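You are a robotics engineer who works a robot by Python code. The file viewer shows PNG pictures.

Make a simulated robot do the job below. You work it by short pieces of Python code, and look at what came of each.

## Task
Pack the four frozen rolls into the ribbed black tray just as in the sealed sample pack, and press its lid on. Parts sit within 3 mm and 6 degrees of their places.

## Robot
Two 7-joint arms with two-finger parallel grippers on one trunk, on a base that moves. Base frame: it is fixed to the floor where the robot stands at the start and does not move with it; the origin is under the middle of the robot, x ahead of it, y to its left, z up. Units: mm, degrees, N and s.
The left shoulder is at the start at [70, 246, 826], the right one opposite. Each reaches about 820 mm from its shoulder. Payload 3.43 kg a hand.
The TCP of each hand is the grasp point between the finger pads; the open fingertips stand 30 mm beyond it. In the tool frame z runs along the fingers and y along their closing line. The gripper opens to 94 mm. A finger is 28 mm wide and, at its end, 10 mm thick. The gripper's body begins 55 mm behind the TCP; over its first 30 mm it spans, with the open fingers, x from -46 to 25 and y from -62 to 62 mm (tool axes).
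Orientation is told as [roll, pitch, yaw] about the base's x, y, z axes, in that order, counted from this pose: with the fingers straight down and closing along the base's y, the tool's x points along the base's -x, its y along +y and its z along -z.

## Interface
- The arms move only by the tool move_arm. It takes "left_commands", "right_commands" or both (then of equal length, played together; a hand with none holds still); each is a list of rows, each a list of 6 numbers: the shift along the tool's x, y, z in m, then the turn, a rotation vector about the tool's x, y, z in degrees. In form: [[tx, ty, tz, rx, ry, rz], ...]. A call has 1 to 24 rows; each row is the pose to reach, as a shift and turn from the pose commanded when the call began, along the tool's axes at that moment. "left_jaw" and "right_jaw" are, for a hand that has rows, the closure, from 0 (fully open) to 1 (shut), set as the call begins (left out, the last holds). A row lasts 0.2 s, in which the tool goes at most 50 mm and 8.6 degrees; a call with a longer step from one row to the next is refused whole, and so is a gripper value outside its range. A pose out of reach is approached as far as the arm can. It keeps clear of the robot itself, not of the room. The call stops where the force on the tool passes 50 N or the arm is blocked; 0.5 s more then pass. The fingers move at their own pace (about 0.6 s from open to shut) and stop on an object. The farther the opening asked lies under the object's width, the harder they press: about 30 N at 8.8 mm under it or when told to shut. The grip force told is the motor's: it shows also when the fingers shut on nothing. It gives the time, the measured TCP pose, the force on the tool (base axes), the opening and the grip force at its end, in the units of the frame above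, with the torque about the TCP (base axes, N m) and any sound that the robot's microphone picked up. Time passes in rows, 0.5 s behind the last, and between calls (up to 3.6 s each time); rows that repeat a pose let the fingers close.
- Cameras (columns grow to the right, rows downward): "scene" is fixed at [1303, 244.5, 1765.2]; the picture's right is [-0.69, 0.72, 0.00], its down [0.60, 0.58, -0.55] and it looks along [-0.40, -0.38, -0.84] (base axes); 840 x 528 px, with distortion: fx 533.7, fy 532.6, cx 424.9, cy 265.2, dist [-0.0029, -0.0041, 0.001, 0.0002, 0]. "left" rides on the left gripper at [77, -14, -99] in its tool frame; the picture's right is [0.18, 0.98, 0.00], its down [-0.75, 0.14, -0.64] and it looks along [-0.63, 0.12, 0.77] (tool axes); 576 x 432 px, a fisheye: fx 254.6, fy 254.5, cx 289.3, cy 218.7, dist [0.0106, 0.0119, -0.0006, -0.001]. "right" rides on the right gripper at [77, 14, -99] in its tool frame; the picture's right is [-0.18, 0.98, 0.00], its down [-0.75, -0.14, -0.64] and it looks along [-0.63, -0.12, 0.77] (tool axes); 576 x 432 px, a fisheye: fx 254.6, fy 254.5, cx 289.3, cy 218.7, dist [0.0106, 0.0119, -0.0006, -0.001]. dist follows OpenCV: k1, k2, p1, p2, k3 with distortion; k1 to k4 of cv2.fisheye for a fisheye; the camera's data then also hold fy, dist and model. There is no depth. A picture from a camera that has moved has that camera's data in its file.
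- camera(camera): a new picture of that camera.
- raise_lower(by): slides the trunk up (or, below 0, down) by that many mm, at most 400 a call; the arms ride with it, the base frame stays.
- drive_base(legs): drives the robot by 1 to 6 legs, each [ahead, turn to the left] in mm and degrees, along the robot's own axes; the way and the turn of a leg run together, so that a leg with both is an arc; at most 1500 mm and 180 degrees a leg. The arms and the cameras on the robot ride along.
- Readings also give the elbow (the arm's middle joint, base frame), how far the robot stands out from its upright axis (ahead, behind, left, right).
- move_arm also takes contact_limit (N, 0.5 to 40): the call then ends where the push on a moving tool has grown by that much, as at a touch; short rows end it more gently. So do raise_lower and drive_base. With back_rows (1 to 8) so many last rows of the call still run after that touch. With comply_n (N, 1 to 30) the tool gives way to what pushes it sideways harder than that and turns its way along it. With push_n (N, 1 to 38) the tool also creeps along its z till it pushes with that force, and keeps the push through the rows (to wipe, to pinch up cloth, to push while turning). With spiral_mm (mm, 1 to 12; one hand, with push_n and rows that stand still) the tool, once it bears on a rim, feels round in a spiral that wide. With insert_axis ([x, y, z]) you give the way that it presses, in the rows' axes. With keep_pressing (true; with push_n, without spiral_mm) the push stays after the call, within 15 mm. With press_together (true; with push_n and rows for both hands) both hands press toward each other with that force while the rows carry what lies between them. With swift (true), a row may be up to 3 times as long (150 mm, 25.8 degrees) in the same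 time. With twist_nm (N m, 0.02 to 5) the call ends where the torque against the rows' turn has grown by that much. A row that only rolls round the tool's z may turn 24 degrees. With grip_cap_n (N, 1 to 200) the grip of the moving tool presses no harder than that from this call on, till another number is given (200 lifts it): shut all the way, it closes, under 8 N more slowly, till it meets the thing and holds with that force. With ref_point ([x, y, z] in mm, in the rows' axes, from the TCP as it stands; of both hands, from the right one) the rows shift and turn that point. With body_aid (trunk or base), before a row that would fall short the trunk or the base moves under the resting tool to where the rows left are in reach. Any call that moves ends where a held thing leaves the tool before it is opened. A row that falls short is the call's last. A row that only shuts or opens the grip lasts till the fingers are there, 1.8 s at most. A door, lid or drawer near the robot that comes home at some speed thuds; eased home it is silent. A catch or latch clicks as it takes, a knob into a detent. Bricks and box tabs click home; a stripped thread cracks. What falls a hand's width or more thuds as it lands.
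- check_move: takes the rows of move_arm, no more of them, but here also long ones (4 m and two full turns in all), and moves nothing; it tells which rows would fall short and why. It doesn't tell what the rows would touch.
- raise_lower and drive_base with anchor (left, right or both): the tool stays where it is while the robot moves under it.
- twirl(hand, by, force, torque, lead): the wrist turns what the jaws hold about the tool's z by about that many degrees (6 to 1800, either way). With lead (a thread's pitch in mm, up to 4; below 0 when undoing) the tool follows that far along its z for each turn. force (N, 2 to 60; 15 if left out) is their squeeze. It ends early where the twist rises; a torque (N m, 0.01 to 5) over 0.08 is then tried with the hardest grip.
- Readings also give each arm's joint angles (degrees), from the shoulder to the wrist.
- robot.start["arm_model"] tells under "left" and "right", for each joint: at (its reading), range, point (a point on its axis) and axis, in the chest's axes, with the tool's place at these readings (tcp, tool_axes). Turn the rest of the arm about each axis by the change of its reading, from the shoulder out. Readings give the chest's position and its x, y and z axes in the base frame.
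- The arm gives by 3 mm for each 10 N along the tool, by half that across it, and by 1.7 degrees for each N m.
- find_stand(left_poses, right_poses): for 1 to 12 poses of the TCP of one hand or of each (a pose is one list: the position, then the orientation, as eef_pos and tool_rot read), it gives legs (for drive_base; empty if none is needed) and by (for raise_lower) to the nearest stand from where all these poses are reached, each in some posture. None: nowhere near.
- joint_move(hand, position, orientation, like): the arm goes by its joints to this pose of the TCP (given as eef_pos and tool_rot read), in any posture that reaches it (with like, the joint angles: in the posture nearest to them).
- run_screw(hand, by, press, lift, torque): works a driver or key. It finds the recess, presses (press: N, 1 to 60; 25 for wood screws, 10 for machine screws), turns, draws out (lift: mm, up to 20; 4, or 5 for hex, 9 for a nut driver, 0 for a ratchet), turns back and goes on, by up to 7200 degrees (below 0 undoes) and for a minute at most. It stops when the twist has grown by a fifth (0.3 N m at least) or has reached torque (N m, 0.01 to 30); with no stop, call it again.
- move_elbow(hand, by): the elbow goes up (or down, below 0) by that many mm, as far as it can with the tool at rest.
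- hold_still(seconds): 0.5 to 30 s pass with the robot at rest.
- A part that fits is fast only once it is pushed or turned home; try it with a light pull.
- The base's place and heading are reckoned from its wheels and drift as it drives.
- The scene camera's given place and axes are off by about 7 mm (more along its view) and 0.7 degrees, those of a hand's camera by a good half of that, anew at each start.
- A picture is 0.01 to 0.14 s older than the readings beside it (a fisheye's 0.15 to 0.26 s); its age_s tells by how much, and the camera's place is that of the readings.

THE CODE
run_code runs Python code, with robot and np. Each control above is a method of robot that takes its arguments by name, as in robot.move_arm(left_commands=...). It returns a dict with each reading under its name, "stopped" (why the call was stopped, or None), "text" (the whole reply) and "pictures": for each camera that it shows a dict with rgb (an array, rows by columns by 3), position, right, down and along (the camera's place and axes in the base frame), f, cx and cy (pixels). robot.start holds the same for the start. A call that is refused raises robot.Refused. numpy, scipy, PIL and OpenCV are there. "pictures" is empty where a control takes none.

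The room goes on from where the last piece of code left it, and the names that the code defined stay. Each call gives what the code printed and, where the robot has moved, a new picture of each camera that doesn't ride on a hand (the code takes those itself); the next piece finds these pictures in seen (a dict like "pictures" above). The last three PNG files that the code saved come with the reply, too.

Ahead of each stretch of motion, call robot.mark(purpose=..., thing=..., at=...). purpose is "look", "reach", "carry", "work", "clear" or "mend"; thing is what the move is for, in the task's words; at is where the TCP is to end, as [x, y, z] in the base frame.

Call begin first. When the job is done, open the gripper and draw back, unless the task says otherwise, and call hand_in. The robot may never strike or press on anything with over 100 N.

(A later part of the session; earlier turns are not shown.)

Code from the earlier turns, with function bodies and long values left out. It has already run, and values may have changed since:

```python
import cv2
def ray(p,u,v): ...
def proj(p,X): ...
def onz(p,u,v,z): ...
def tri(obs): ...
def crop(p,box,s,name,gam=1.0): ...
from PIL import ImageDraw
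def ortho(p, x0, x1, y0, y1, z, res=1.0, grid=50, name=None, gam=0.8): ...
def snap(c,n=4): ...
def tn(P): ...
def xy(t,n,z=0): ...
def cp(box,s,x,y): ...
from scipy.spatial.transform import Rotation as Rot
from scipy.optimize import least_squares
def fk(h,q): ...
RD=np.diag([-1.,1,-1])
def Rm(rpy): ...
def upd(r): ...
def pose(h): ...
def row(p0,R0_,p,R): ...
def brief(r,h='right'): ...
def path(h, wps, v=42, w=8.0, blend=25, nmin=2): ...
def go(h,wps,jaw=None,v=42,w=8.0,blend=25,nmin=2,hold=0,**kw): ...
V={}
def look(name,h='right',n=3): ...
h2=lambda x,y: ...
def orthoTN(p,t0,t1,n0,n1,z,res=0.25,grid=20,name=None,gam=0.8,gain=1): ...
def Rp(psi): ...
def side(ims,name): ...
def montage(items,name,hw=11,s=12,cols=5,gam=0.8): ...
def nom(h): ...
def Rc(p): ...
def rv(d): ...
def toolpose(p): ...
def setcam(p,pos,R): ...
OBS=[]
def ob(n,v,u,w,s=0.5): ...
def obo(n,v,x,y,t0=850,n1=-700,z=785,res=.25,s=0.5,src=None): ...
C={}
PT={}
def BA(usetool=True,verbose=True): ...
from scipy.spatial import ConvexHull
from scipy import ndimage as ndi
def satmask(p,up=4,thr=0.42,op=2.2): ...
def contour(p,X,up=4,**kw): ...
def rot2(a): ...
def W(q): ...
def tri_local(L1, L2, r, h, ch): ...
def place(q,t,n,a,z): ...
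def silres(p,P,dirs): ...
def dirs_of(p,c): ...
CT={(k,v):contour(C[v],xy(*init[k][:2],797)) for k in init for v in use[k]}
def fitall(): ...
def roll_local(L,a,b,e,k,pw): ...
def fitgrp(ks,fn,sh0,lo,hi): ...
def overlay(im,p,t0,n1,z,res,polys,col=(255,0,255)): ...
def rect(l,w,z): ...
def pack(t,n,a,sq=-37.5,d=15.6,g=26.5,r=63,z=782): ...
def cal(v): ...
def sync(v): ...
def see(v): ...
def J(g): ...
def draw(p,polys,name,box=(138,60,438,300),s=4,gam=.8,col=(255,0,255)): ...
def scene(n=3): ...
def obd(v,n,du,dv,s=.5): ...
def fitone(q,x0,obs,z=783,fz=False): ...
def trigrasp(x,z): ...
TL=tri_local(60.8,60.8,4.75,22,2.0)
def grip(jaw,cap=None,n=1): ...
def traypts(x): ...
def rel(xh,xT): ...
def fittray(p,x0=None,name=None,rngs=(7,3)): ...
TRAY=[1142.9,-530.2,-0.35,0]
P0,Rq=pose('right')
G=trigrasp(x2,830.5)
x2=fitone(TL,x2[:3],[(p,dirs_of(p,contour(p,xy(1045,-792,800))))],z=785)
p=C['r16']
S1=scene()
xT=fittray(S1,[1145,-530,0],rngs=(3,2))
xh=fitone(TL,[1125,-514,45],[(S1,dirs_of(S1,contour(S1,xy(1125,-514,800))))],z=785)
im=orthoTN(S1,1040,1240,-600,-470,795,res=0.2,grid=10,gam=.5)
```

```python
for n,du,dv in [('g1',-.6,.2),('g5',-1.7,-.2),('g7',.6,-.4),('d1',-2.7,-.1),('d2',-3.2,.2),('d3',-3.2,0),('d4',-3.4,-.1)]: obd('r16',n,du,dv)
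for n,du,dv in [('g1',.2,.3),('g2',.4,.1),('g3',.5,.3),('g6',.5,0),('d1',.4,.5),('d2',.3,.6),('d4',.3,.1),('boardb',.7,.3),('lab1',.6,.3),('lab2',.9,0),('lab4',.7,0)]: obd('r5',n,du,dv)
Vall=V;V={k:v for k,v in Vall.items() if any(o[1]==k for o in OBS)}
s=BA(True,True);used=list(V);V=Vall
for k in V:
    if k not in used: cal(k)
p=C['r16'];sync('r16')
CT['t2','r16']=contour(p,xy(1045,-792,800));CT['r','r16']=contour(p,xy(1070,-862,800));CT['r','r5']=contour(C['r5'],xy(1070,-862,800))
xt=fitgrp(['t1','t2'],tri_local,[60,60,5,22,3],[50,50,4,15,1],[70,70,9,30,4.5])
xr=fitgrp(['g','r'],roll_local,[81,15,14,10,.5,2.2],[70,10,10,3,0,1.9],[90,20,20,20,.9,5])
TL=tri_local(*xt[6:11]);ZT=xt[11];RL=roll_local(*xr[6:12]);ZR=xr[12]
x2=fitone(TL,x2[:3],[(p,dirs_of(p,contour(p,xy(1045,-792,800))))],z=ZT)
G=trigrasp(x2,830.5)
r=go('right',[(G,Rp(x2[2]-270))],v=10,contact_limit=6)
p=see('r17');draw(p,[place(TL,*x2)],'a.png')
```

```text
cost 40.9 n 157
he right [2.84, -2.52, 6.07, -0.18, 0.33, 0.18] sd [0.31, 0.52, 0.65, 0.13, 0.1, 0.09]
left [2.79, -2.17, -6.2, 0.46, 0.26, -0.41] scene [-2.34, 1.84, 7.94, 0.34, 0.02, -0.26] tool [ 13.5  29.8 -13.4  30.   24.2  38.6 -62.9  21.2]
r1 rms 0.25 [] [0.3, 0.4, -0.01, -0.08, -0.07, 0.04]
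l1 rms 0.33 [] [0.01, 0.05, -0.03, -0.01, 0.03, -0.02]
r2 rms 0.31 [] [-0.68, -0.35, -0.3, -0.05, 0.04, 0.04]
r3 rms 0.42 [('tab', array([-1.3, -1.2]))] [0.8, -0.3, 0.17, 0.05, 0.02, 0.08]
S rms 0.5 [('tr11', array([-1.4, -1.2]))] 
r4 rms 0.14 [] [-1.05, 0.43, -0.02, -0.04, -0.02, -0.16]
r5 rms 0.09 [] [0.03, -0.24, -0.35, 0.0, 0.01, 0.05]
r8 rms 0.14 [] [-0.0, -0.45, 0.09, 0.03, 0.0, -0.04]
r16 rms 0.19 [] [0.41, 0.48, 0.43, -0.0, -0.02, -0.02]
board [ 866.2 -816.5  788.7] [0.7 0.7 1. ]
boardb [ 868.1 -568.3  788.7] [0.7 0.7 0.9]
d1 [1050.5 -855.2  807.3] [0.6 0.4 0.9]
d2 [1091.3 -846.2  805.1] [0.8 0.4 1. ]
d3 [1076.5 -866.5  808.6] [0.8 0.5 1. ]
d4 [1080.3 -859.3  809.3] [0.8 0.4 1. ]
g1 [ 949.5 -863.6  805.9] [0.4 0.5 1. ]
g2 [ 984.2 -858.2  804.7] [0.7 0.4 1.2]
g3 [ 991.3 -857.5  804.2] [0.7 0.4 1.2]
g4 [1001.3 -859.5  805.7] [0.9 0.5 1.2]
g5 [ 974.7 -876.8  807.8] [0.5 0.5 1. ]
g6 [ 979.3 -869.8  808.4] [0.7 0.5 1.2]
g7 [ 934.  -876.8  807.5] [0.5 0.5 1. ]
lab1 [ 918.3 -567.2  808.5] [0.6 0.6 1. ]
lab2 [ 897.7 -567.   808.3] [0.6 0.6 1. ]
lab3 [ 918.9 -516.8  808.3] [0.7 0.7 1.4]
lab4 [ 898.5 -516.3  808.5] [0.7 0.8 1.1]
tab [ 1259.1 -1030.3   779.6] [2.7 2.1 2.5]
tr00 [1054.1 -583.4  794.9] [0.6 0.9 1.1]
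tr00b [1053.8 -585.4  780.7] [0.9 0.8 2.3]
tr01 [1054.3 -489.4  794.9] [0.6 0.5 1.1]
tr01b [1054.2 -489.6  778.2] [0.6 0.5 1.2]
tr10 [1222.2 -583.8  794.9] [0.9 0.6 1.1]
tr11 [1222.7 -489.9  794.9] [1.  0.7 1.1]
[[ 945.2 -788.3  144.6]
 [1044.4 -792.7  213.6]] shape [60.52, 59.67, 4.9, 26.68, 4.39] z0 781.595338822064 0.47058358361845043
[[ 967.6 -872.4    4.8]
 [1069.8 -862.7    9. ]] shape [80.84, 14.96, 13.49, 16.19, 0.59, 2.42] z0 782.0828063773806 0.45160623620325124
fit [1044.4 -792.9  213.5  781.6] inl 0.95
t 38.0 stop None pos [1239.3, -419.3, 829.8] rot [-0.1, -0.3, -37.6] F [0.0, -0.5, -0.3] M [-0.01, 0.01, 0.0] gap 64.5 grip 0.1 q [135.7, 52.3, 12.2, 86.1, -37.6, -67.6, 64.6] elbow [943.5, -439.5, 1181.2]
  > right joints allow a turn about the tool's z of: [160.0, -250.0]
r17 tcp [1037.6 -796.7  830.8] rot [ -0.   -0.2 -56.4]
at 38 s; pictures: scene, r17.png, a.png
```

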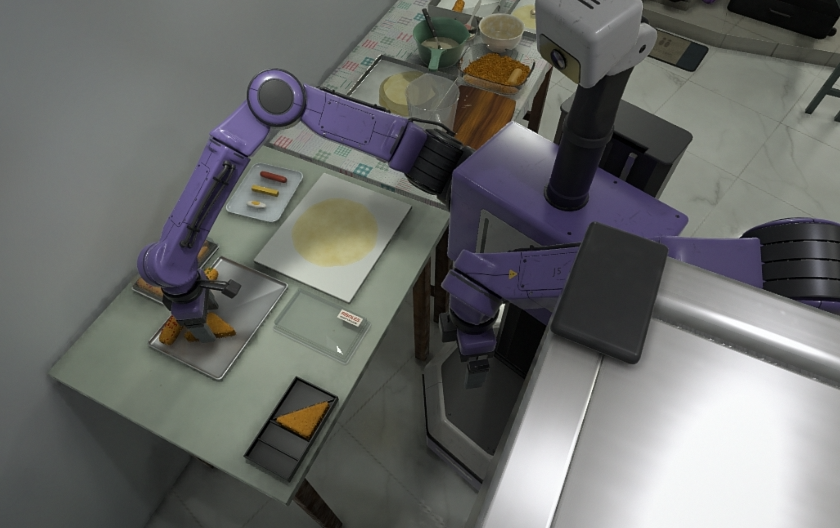

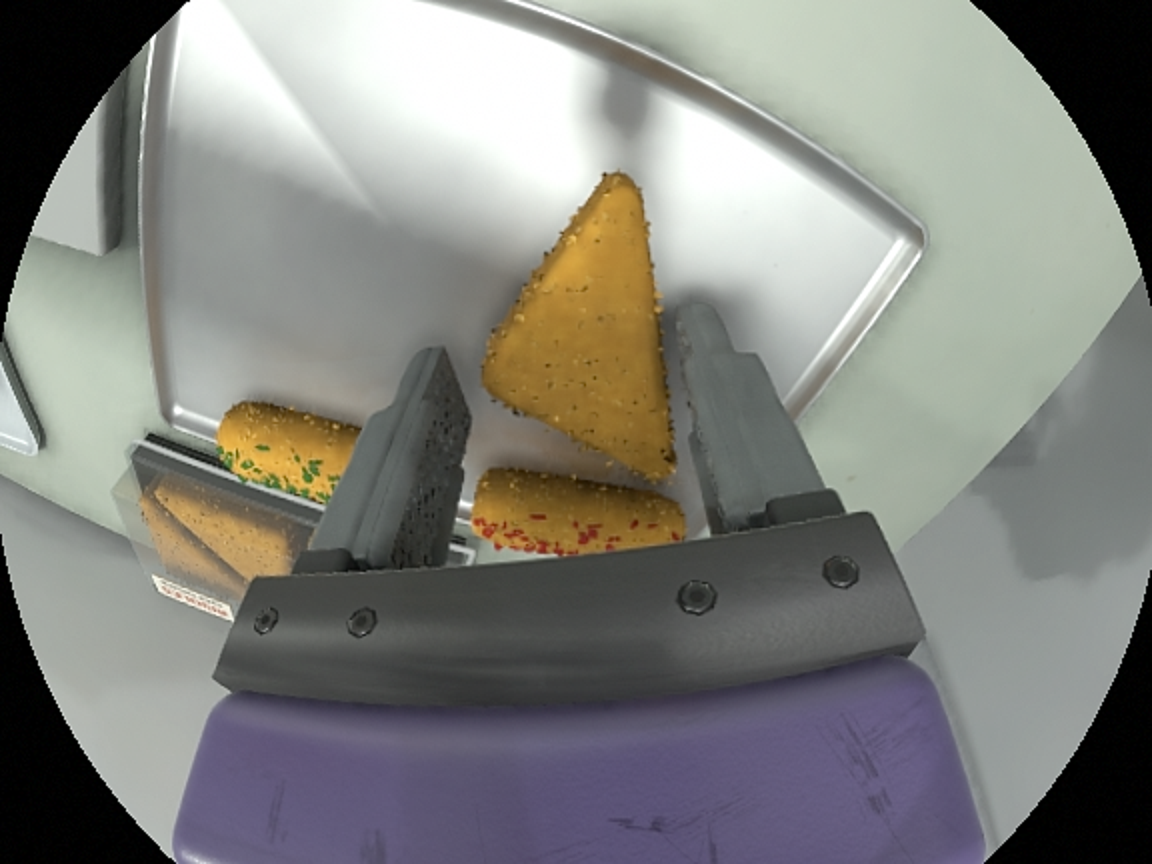

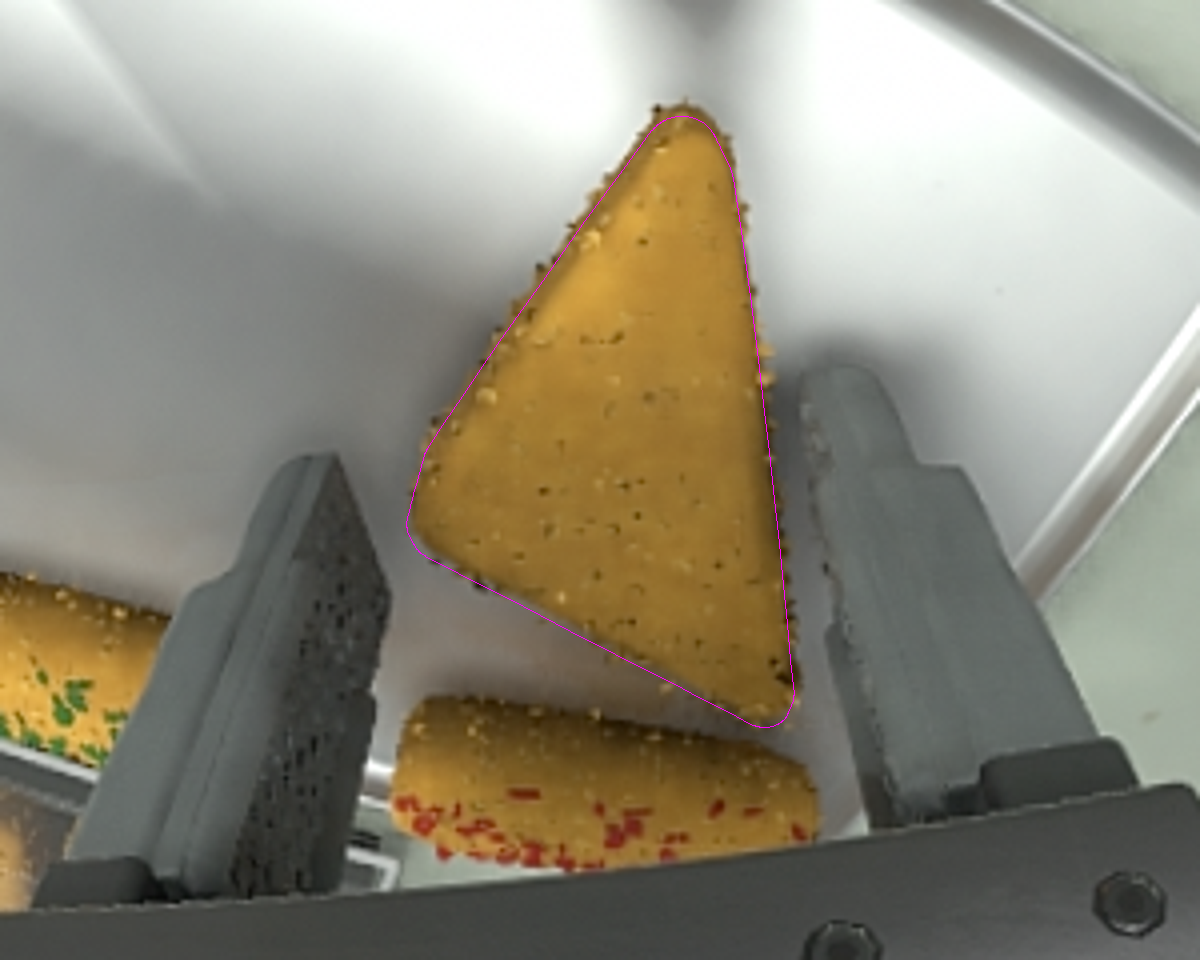

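```python
r=grip(1,12)
if 50.5<r['right_finger_gap']<54:
    p=see('r18');P0,Rq=pose('right');G=xy(1083.7,-552.4,830.5)
    robot.mark(purpose='carry',thing='second triangular roll',at=list(G))
    go('right',[(P0+xy(0,4,40),Rq),(G+xy(-3,-15,42),Rp(-46)),(G+[0,0,22],Rp(-45.4))],v=36,blend=18)
    p=see('r19');xT=fittray(p)
    xh=fitone(TL,[1089,-547,225],[(p,dirs_of(p,contour(p,xy(1089,-547,825))))],z=ZT+p['tcp'][2]-830.5)
    print('rel',rel(xh,xT),tn(p['tcp'])[:2]-xT[:2])
    im=orthoTN(p,1040,1240,-600,-470,795,res=0.17,grid=10,gam=.5);overlay(im,p,1040,-470,795,.17,[place(TL,*xh),place(rect(168,93.8,795),*xT)]).save('a.png')
```

```text
t 39.5 stop None pos [1239.4, -419.5, 829.4] rot [-0.1, -0.3, -37.6] F [-0.4, 1.0, 0.5] M [0.0, 0.02, -0.01] gap 52.5 grip 11.2 q [135.5, 52.3, 12.3, 86.0, -37.6, -67.6, 64.4] elbow [943.5, -439.5, 1181.2]
  > right joints allow a turn about the tool's z of: [160.0, -250.0]
r18 tcp [1037.6 -797.   830.4] rot [ -0.   -0.2 -56.4]
t 42.0 stop None pos [1204.8, -173.2, 852.4] rot [-0.4, -0.1, -26.7] F [0.7, -0.5, -1.0] M [0.0, -0.01, 0.0] gap 52.1 grip 10.9 q [135.5, 29.2, 25.4, 106.3, -37.6, -59.2, 86.3] elbow [993.5, -341.5, 1240.2]
  > right joints allow a turn about the tool's z of: [140.0, -280.0]
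r19 tcp [1083.8 -552.3  852. ] rot [ -0.4  -0.1 -45.6]
tray [1143.75, -530.17, -0.5] inl 163 / 169
fit [1086.9 -546.2  223.3  803.1] inl 0.45
rel [-56.7 -16.5 223.7] [-59.9 -22.1]
at 42 s; pictures: scene, r18.png, r19.png, a.png
```

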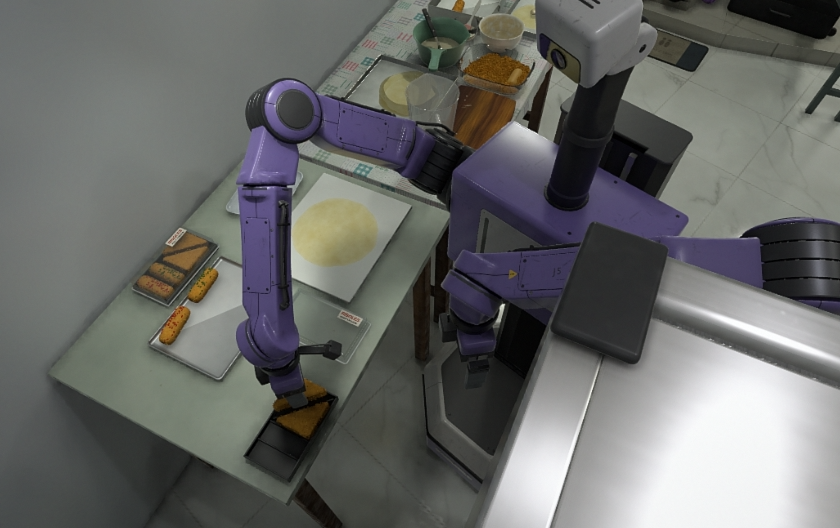

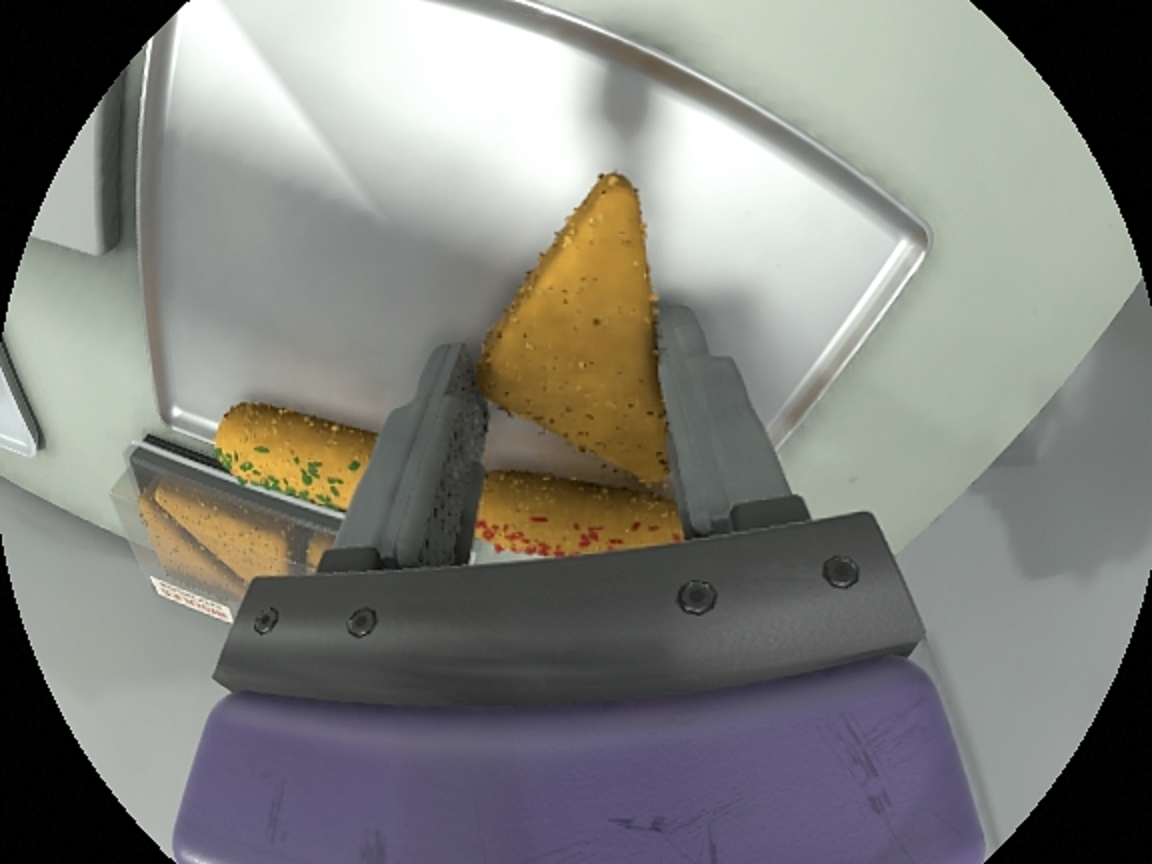

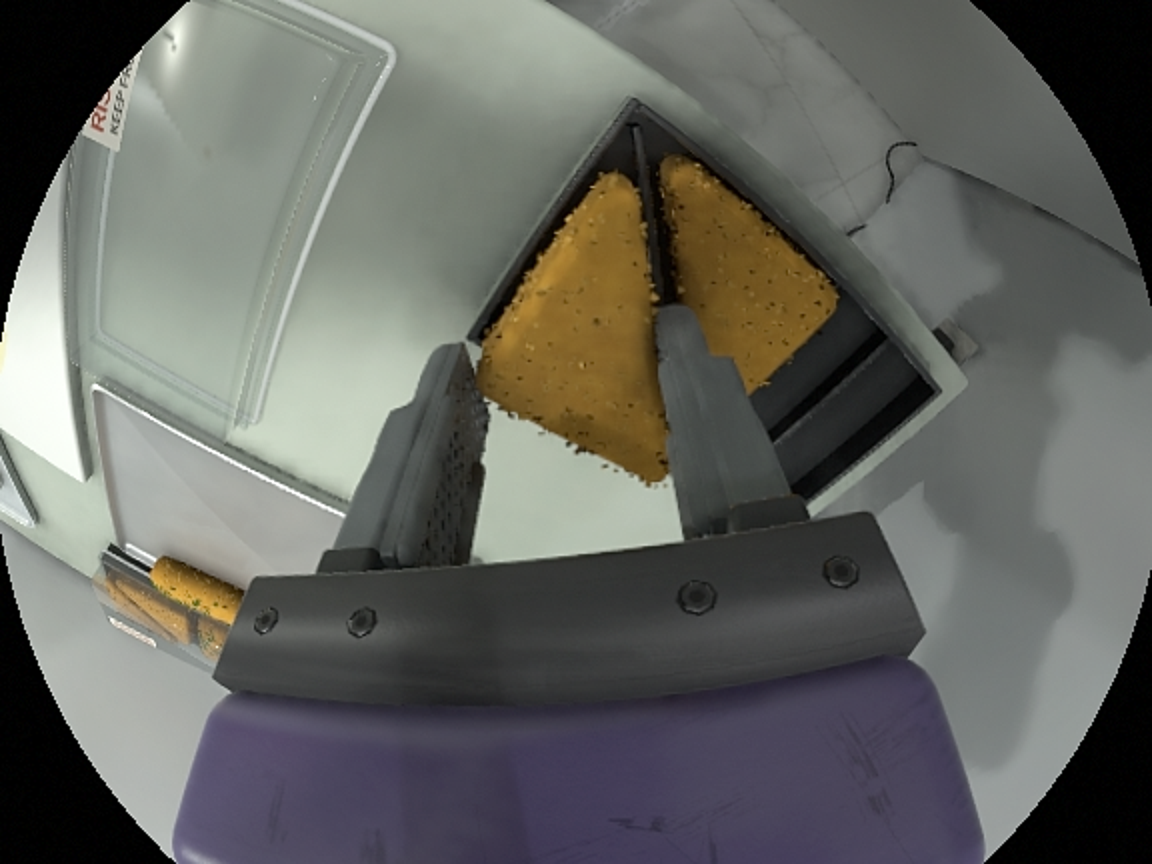

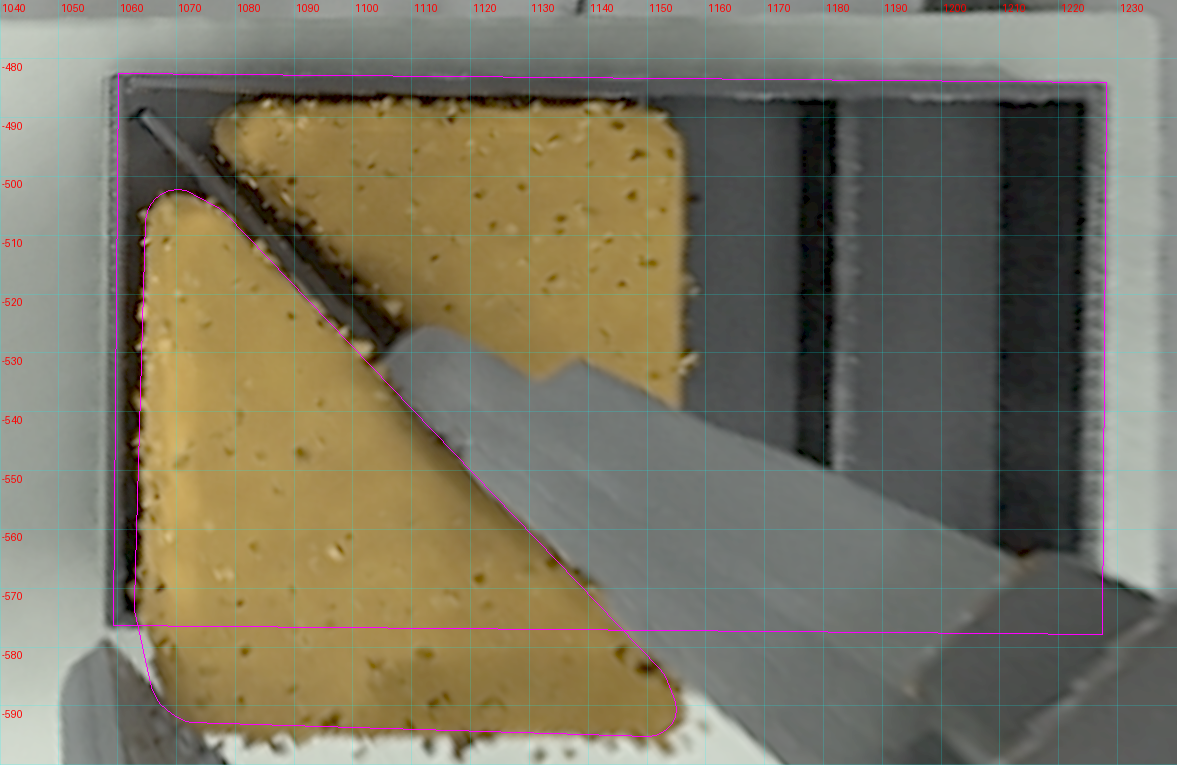

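```python
def inhand(v,x):
    p=C[v];X=xy(x[0],x[1],x[3]);ps=Rot.from_matrix(p['Rt']@RD).as_euler('xyz',degrees=True)[2]-18.8
    print(v,'in tool',p['Rt'].T@(X-p['tcp']),round(x[2]-ps,1))
for v in['r17','r18']:
    q=C[v];xx=fitone(TL,x2[:3],[(q,dirs_of(q,contour(q,xy(1045,-792,800))))],z=ZT,fz=True);inhand(v,xx)
draw(q,[place(TL,*xx)],'b.png')
xh=fitone(TL,[1089,-547,225],[(p,dirs_of(p,contour(p,xy(1089,-547,825))))],z=ZT+21.6,fz=True);inhand('r19',xh)
xB=fitone(TL,[1124,-514,45],[(p,dirs_of(p,contour(p,xy(1130,-505,805))))],z=ZT)
print('A',rel(xh,xT),'B',rel(xB,xT))
draw(p,[place(TL,*xh),place(TL,*xB)],'a.png',box=(190,30,490,270))
for v in ['r14','r15']:
    q=C[v];t_=fittray(q);print(rel(fitone(TL,[1124,-514,45],[(q,dirs_of(q,contour(q,xy(1124,-514,800))))],z=ZT),t_))
S1c=dict(C['S']);S1c['rgb']=S1['rgb'];t_=fittray(S1c,[1145,-530,0],rngs=(3,2));print(rel(fitone(TL,[1125,-514,45],[(S1c,dirs_of(S1c,contour(S1c,xy(1125,-514,800))))],z=ZT),t_))
```

```text
fit [1043.9 -791.5  213.6  782.9] inl 0.47
r17 in tool [ 1.   8.2 47.9] 270.0
fit [1042.6 -792.4  212.9  783.3] inl 0.48
r18 in tool [ 1.2  6.7 47.2] 269.3
fit [1086.3 -545.4  223.5  805.4] inl 0.62
r19 in tool [ 3.3  7.  46.6] 269.1
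fit [1123.3 -512.2   45.6  781.6] inl 0.49
A [-57.3 -15.7 224. ] B [-20.6  17.8  46.1]
tray [1141.92, -529.44, -0.46] inl 74 / 162
fit [1123.4 -517.7   44.1  781.6] inl 0.46
[-18.7  11.6  44.6]
tray [1142.56, -529.99, -0.39] inl 97 / 125
fit [1124.  -514.5   44.3  781.6] inl 0.53
[-18.7  15.4  44.7]
tray [1144.07, -531.48, -0.79] inl 207 / 250
fit [1125.4 -516.8   44.   781.6] inl 0.98
[-18.9  14.4  44.8]
at 42 s; pictures: b.png, a.png
```

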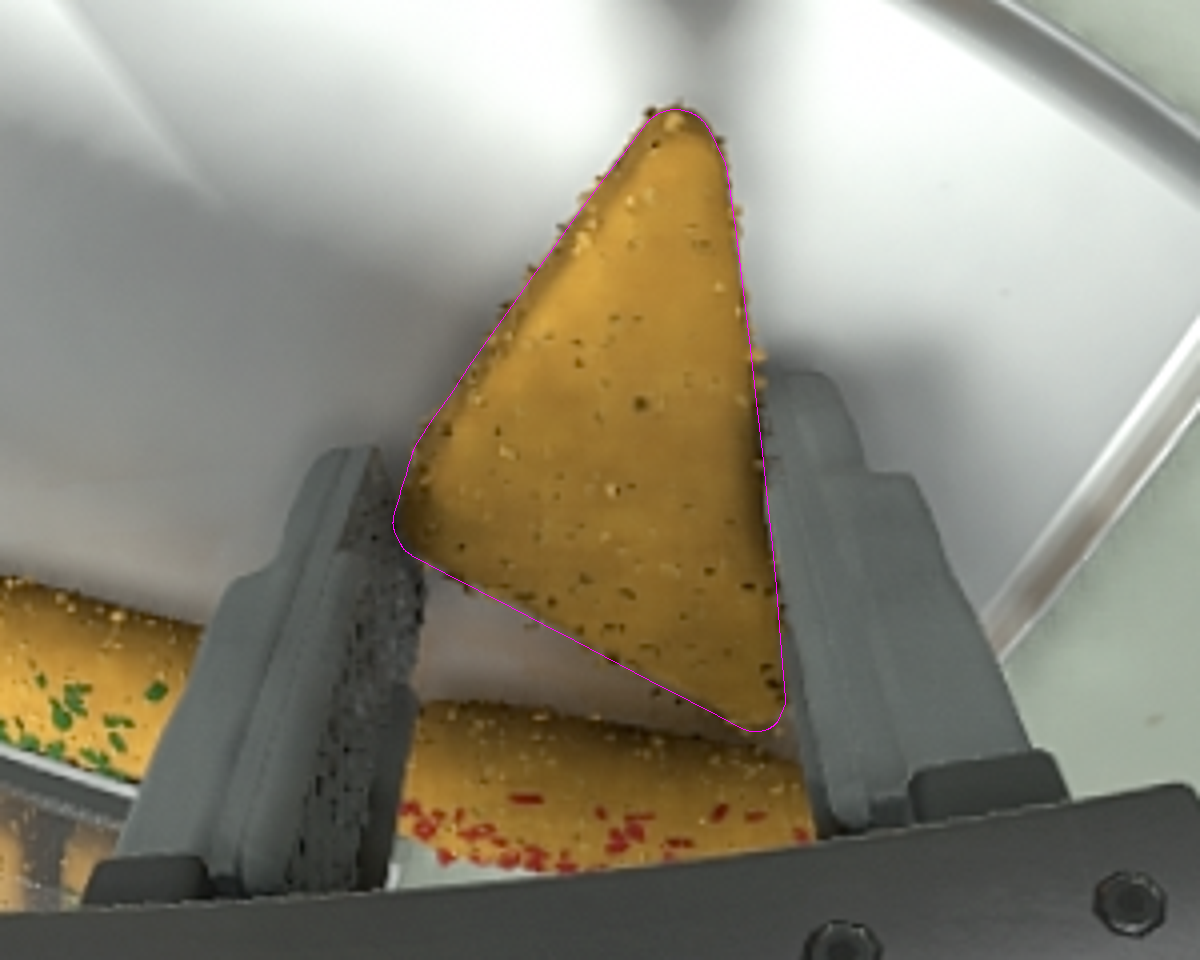

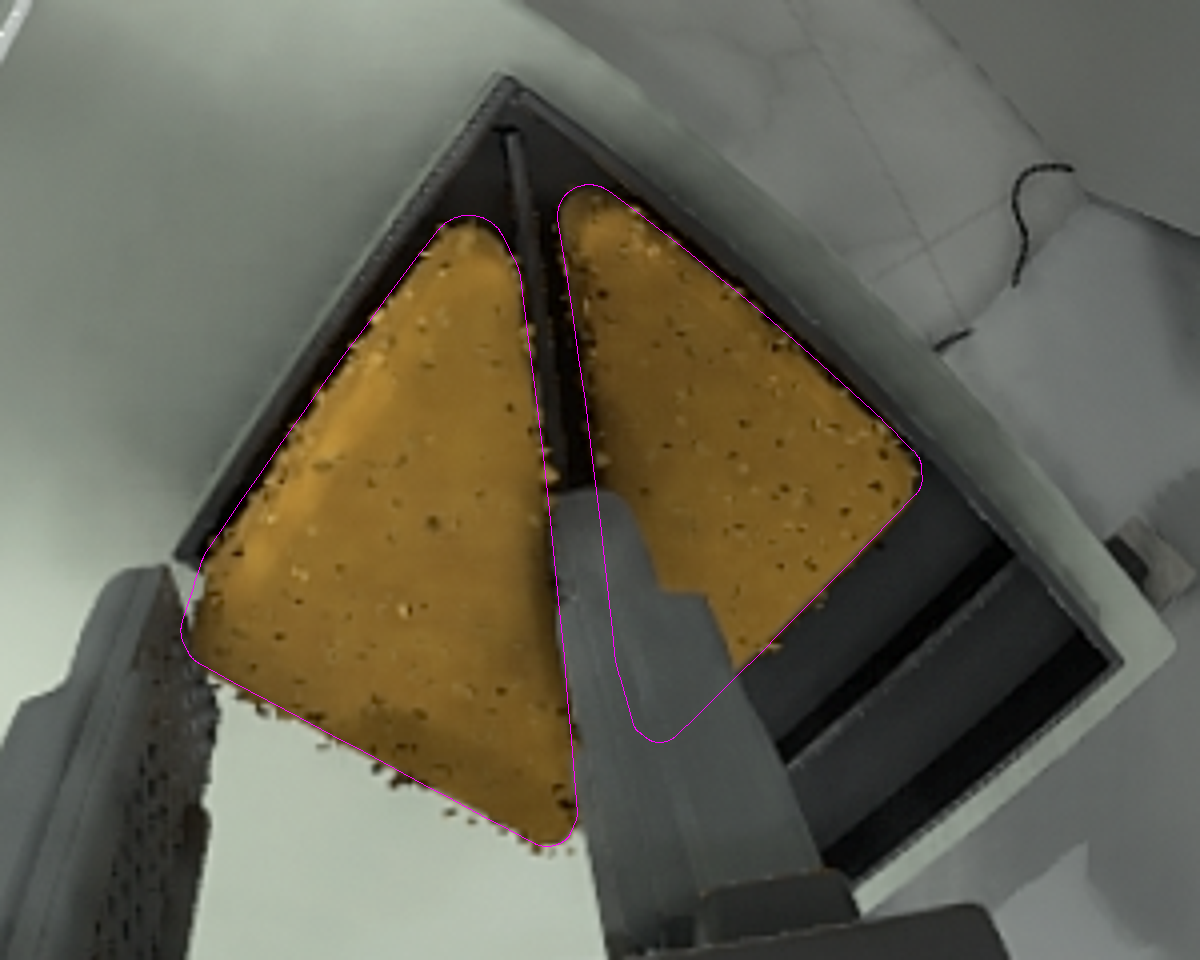

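```python
def satmask(p,up=4,thr=None,op=2.2):
    a=cv2.resize(p['rgb'],None,fx=up,fy=up,interpolation=cv2.INTER_CUBIC).astype(float)
    ch=a.max(2)-a.min(2);m=((ch/(a.max(2)+8)>.42)&(ch>30)).astype(np.uint8)
    m=ndi.binary_fill_holes(m).astype(np.uint8);k=int(op*up)*2+1
    return cv2.morphologyEx(m,cv2.MORPH_OPEN,cv2.getStructuringElement(cv2.MORPH_ELLIPSE,(k,k)))
TRAY=list(xT)
G=xy(1084.9,-552.3,831)
r=go('right',[(G+[0,0,16],Rp(-45.2)),(G,Rp(-45.2))],v=4.5,blend=2,contact_limit=4)
p=see('r20');xT=fittray(p);print(tn(p['tcp'])[:2]-xT[:2])
im=orthoTN(p,1040,1240,-600,-470,795,res=0.17,grid=10,gam=.5);overlay(im,p,1040,-470,795,.17,[place(rect(168,93.8,795),*xT)]).save('a.png')
```

```text
t 43.7 stop stopped in row 6 (right hand): the force on the tool changed by as much as was asked; the commanded pose now lies on the row's line, as far along as the tool got pos [1206.0, -172.8, 837.1] rot [0.1, -0.3, -26.2] F [0.1, 0.3, 0.0] M [0.01, 0.0, -0.02] gap 52.1 grip 11.2 q [133.8, 28.7, 25.0, 106.0, -39.1, -56.5, 85.3] elbow [997.5, -339.7, 1233.5]
  > right joints allow a turn about the tool's z of: [140.0, -280.0]
  > stopped in row 6 (right hand): the force on the tool changed by as much as was asked; the commanded pose now lies on the row's line, as far along as the tool got
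r20 tcp [1085.5 -552.2  837.3] rot [  0.1  -0.2 -45.1]
tray [1143.95, -531.63, -0.5] inl 145 / 172
[-58.5 -20.5]
at 44 s; pictures: scene, r20.png, a.png
```

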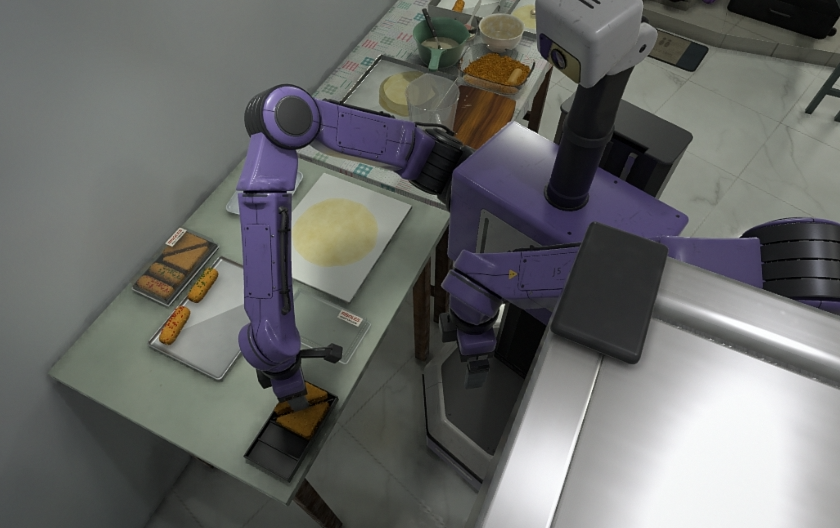

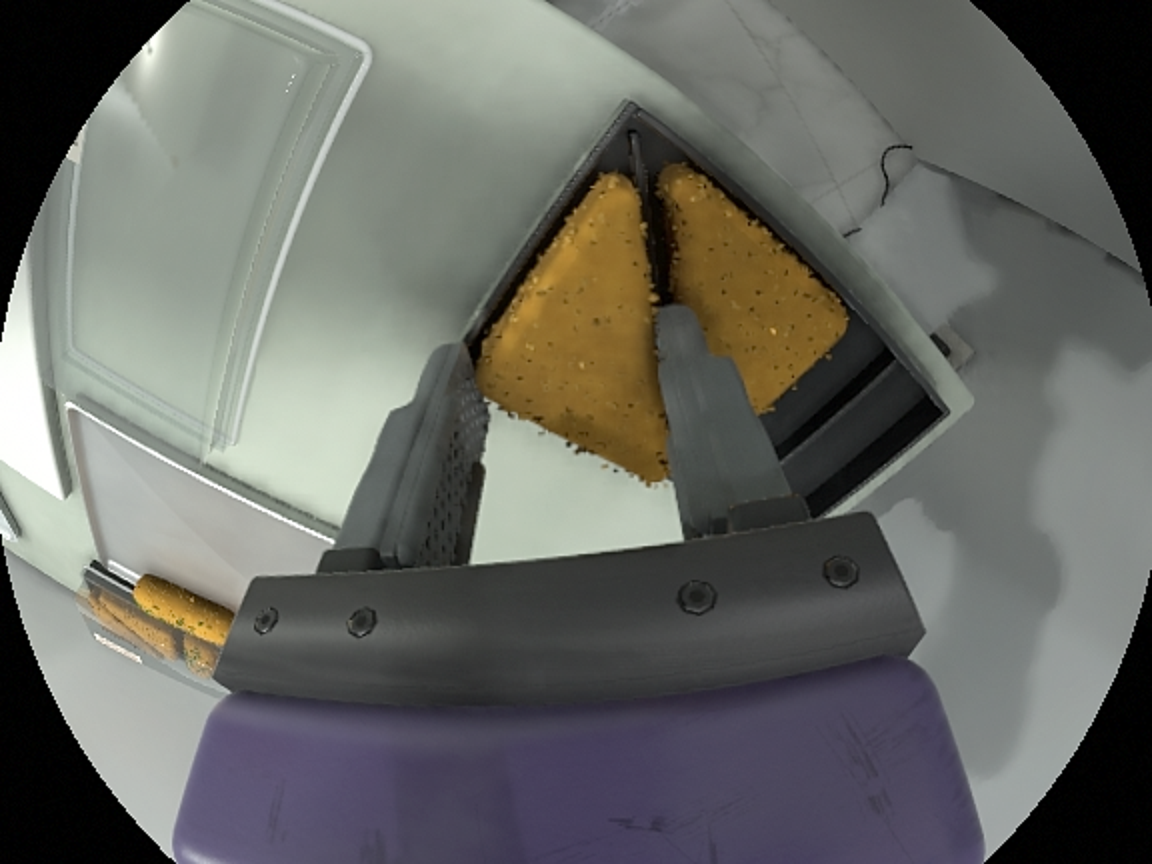

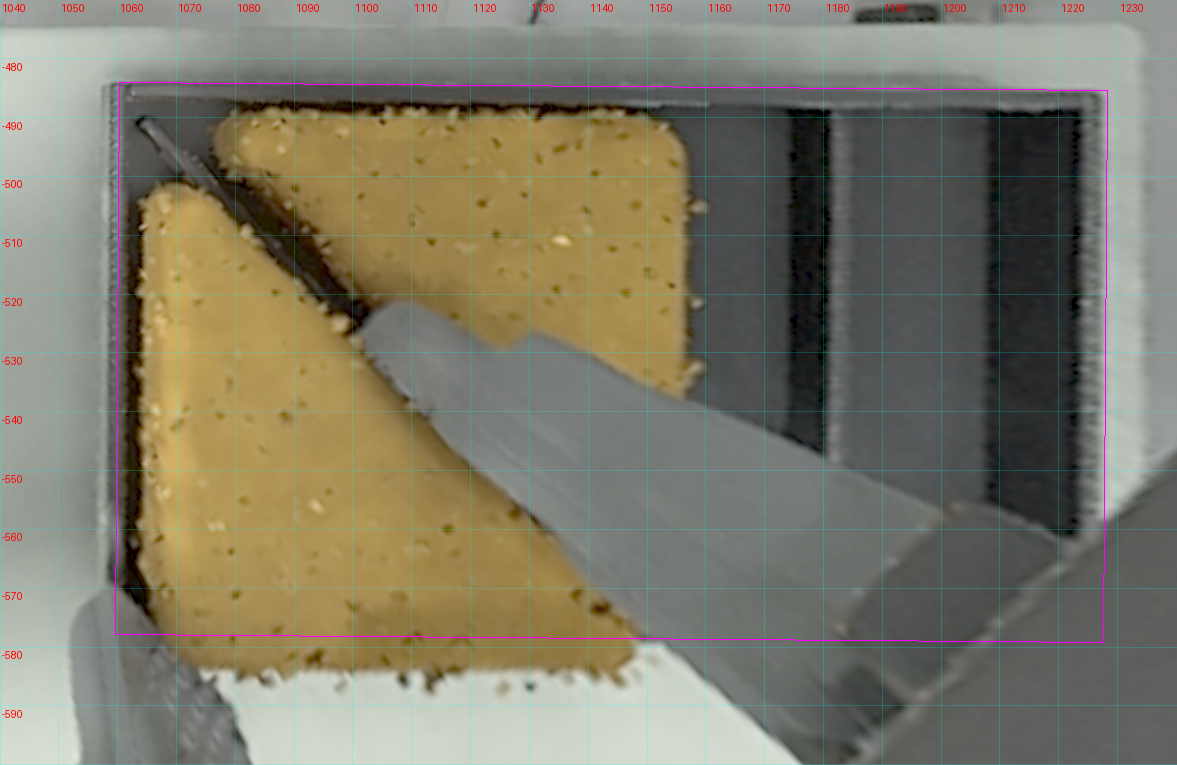

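```python
P0,Rq=pose('right')
r=go('right',[(P0+xy(-.6,-1.9,-.3),Rq),(P0+xy(-.6,-1.9,-6.3),Rq)],v=3,blend=1,contact_limit=5)
p=see('r21');xT=fittray(p);print(tn(p['tcp'])[:2]-xT[:2])
im=orthoTN(p,1040,1240,-600,-470,795,res=0.17,grid=10,gam=.5);overlay(im,p,1040,-470,795,.17,[place(rect(168,93.8,795),*xT)]).save('a.png')
```

```text
t 45.0 stop stopped in row 4 (right hand): the force on the tool changed by as much as was asked; the commanded pose now lies on the row's line, as far along as the tool got pos [1205.1, -173.9, 837.7] rot [0.2, -0.1, -26.2] F [0.2, -0.3, 0.9] M [0.02, -0.02, 0.01] gap 52.1 grip 11.4 q [133.8, 28.9, 24.8, 106.0, -39.0, -56.3, 84.8] elbow [999.0, -338.7, 1236.1]
  > right joints allow a turn about the tool's z of: [140.0, -280.0]
  > stopped in row 4 (right hand): the force on the tool changed by as much as was asked; the commanded pose now lies on the row's line, as far along as the tool got
r21 tcp [1084.4 -552.7  837.4] rot [  0.3  -0.1 -45. ]
tray [1143.23, -531.09, -0.37] inl 147 / 168
[-58.8 -21.6]
at 45 s; pictures: scene, r21.png, a.png
```

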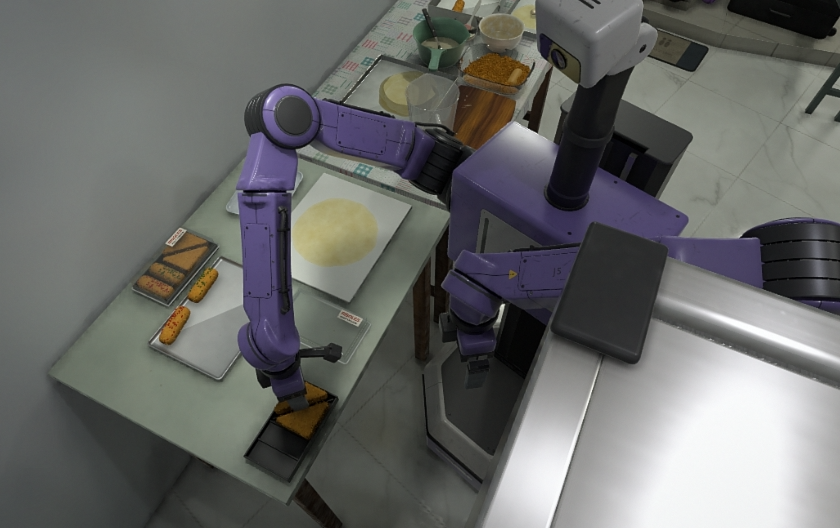

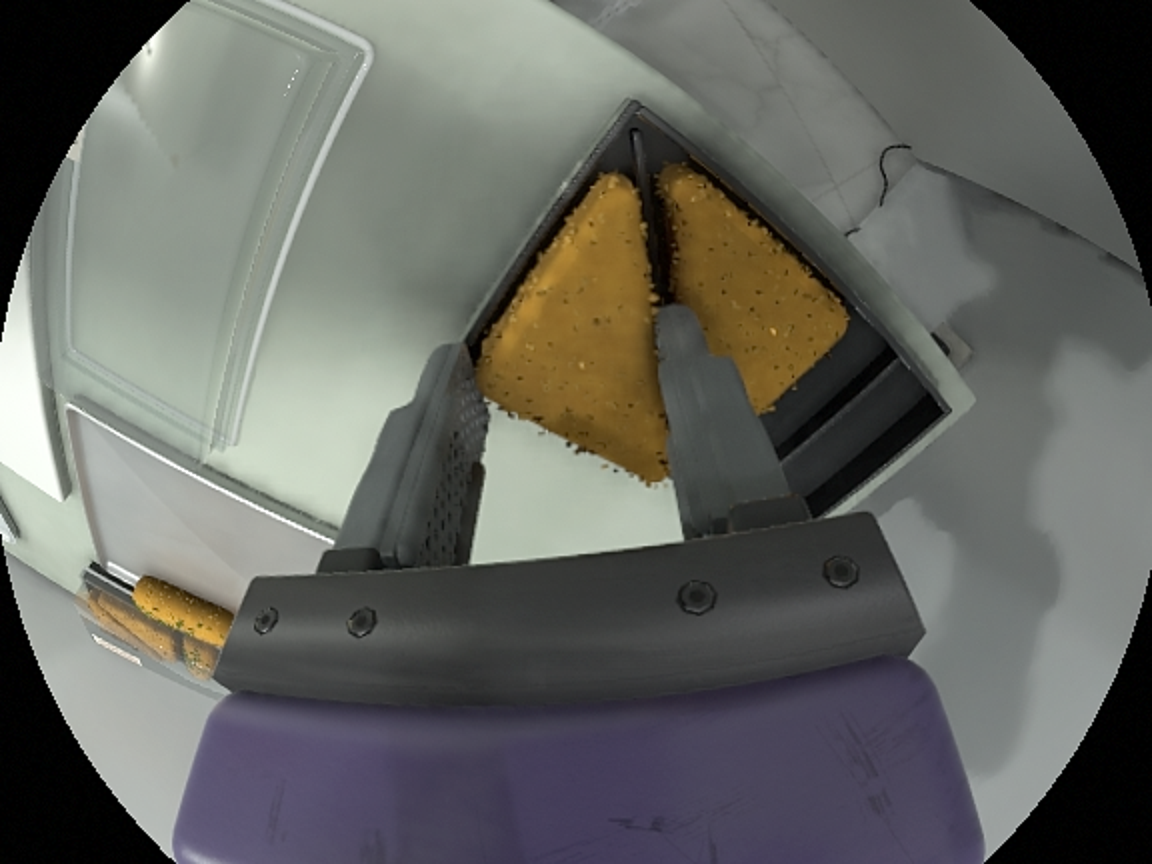

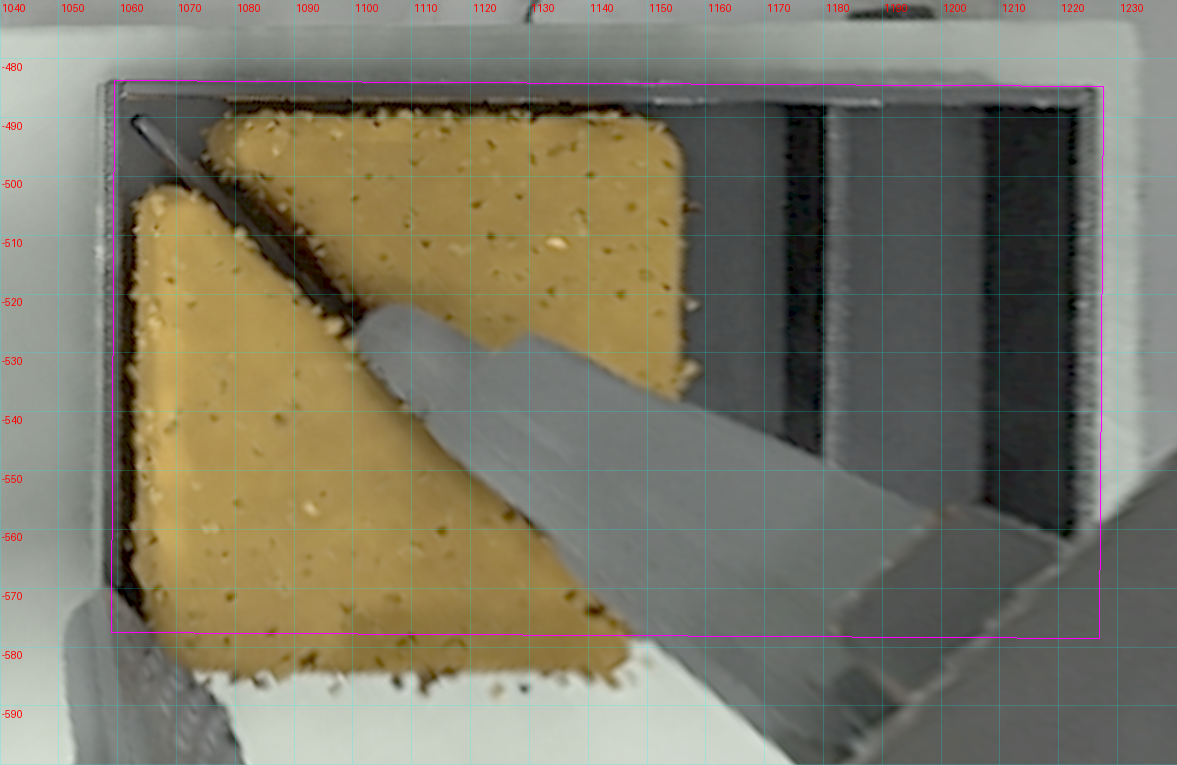

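```python
P0,Rq=pose('right')
robot.mark(purpose='clear',thing='second triangular roll',at=list(P0+[0,0,40]))
grip(J(57))
go('right',[(P0+[0,0,40],Rq)],v=25)
p=see('r22');xT=fittray(p)
xA=fitone(TL,[1089,-547,225],[(p,dirs_of(p,contour(p,xy(1085,-547,805))))],z=ZT)
xB=fitone(TL,[1124,-514,45],[(p,dirs_of(p,contour(p,xy(1130,-505,805))))],z=ZT)
print('A',rel(xA,xT),'B',rel(xB,xT))
im=orthoTN(p,1040,1240,-600,-470,795,res=0.17,grid=10,gam=.5);overlay(im,p,1040,-470,795,.17,[place(TL,*xA),place(TL,*xB),place(rect(168,93.8,795),*xT)]).save('a.png')
```

```text
t 45.6 stop None pos [1206.0, -174.9, 838.3] rot [0.4, 0.0, -26.2] F [-0.6, 1.2, -0.3] M [0.02, 0.03, -0.02] gap 57.2 grip 0.1 q [133.9, 29.1, 24.7, 106.0, -39.0, -56.3, 84.6] elbow [998.4, -342.4, 1235.8]
  > right joints allow a turn about the tool's z of: [140.0, -280.0]
t 46.8 stop None pos [1203.5, -173.4, 876.1] rot [0.0, -0.1, -26.2] F [-0.1, 0.1, -0.3] M [0.02, 0.02, -0.01] gap 57.4 grip 0.0 q [139.3, 29.3, 25.0, 106.8, -33.9, -61.5, 84.6] elbow [982.3, -341.2, 1254.6]
  > right joints allow a turn about the tool's z of: [140.0, -290.0]
r22 tcp [1083.4 -552.2  876.1] rot [ -0.   -0.1 -45. ]
tray [1146.11, -530.49, -0.78] inl 124 / 169
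fit [1090.8 -545.8  226.6  781.6] inl 0.62
fit [1124.4 -514.5   45.   781.6] inl 0.73
A [-55.1 -16.  227.4] B [-21.9  15.7  45.7]
at 47 s; pictures: scene, r22.png, a.png
```

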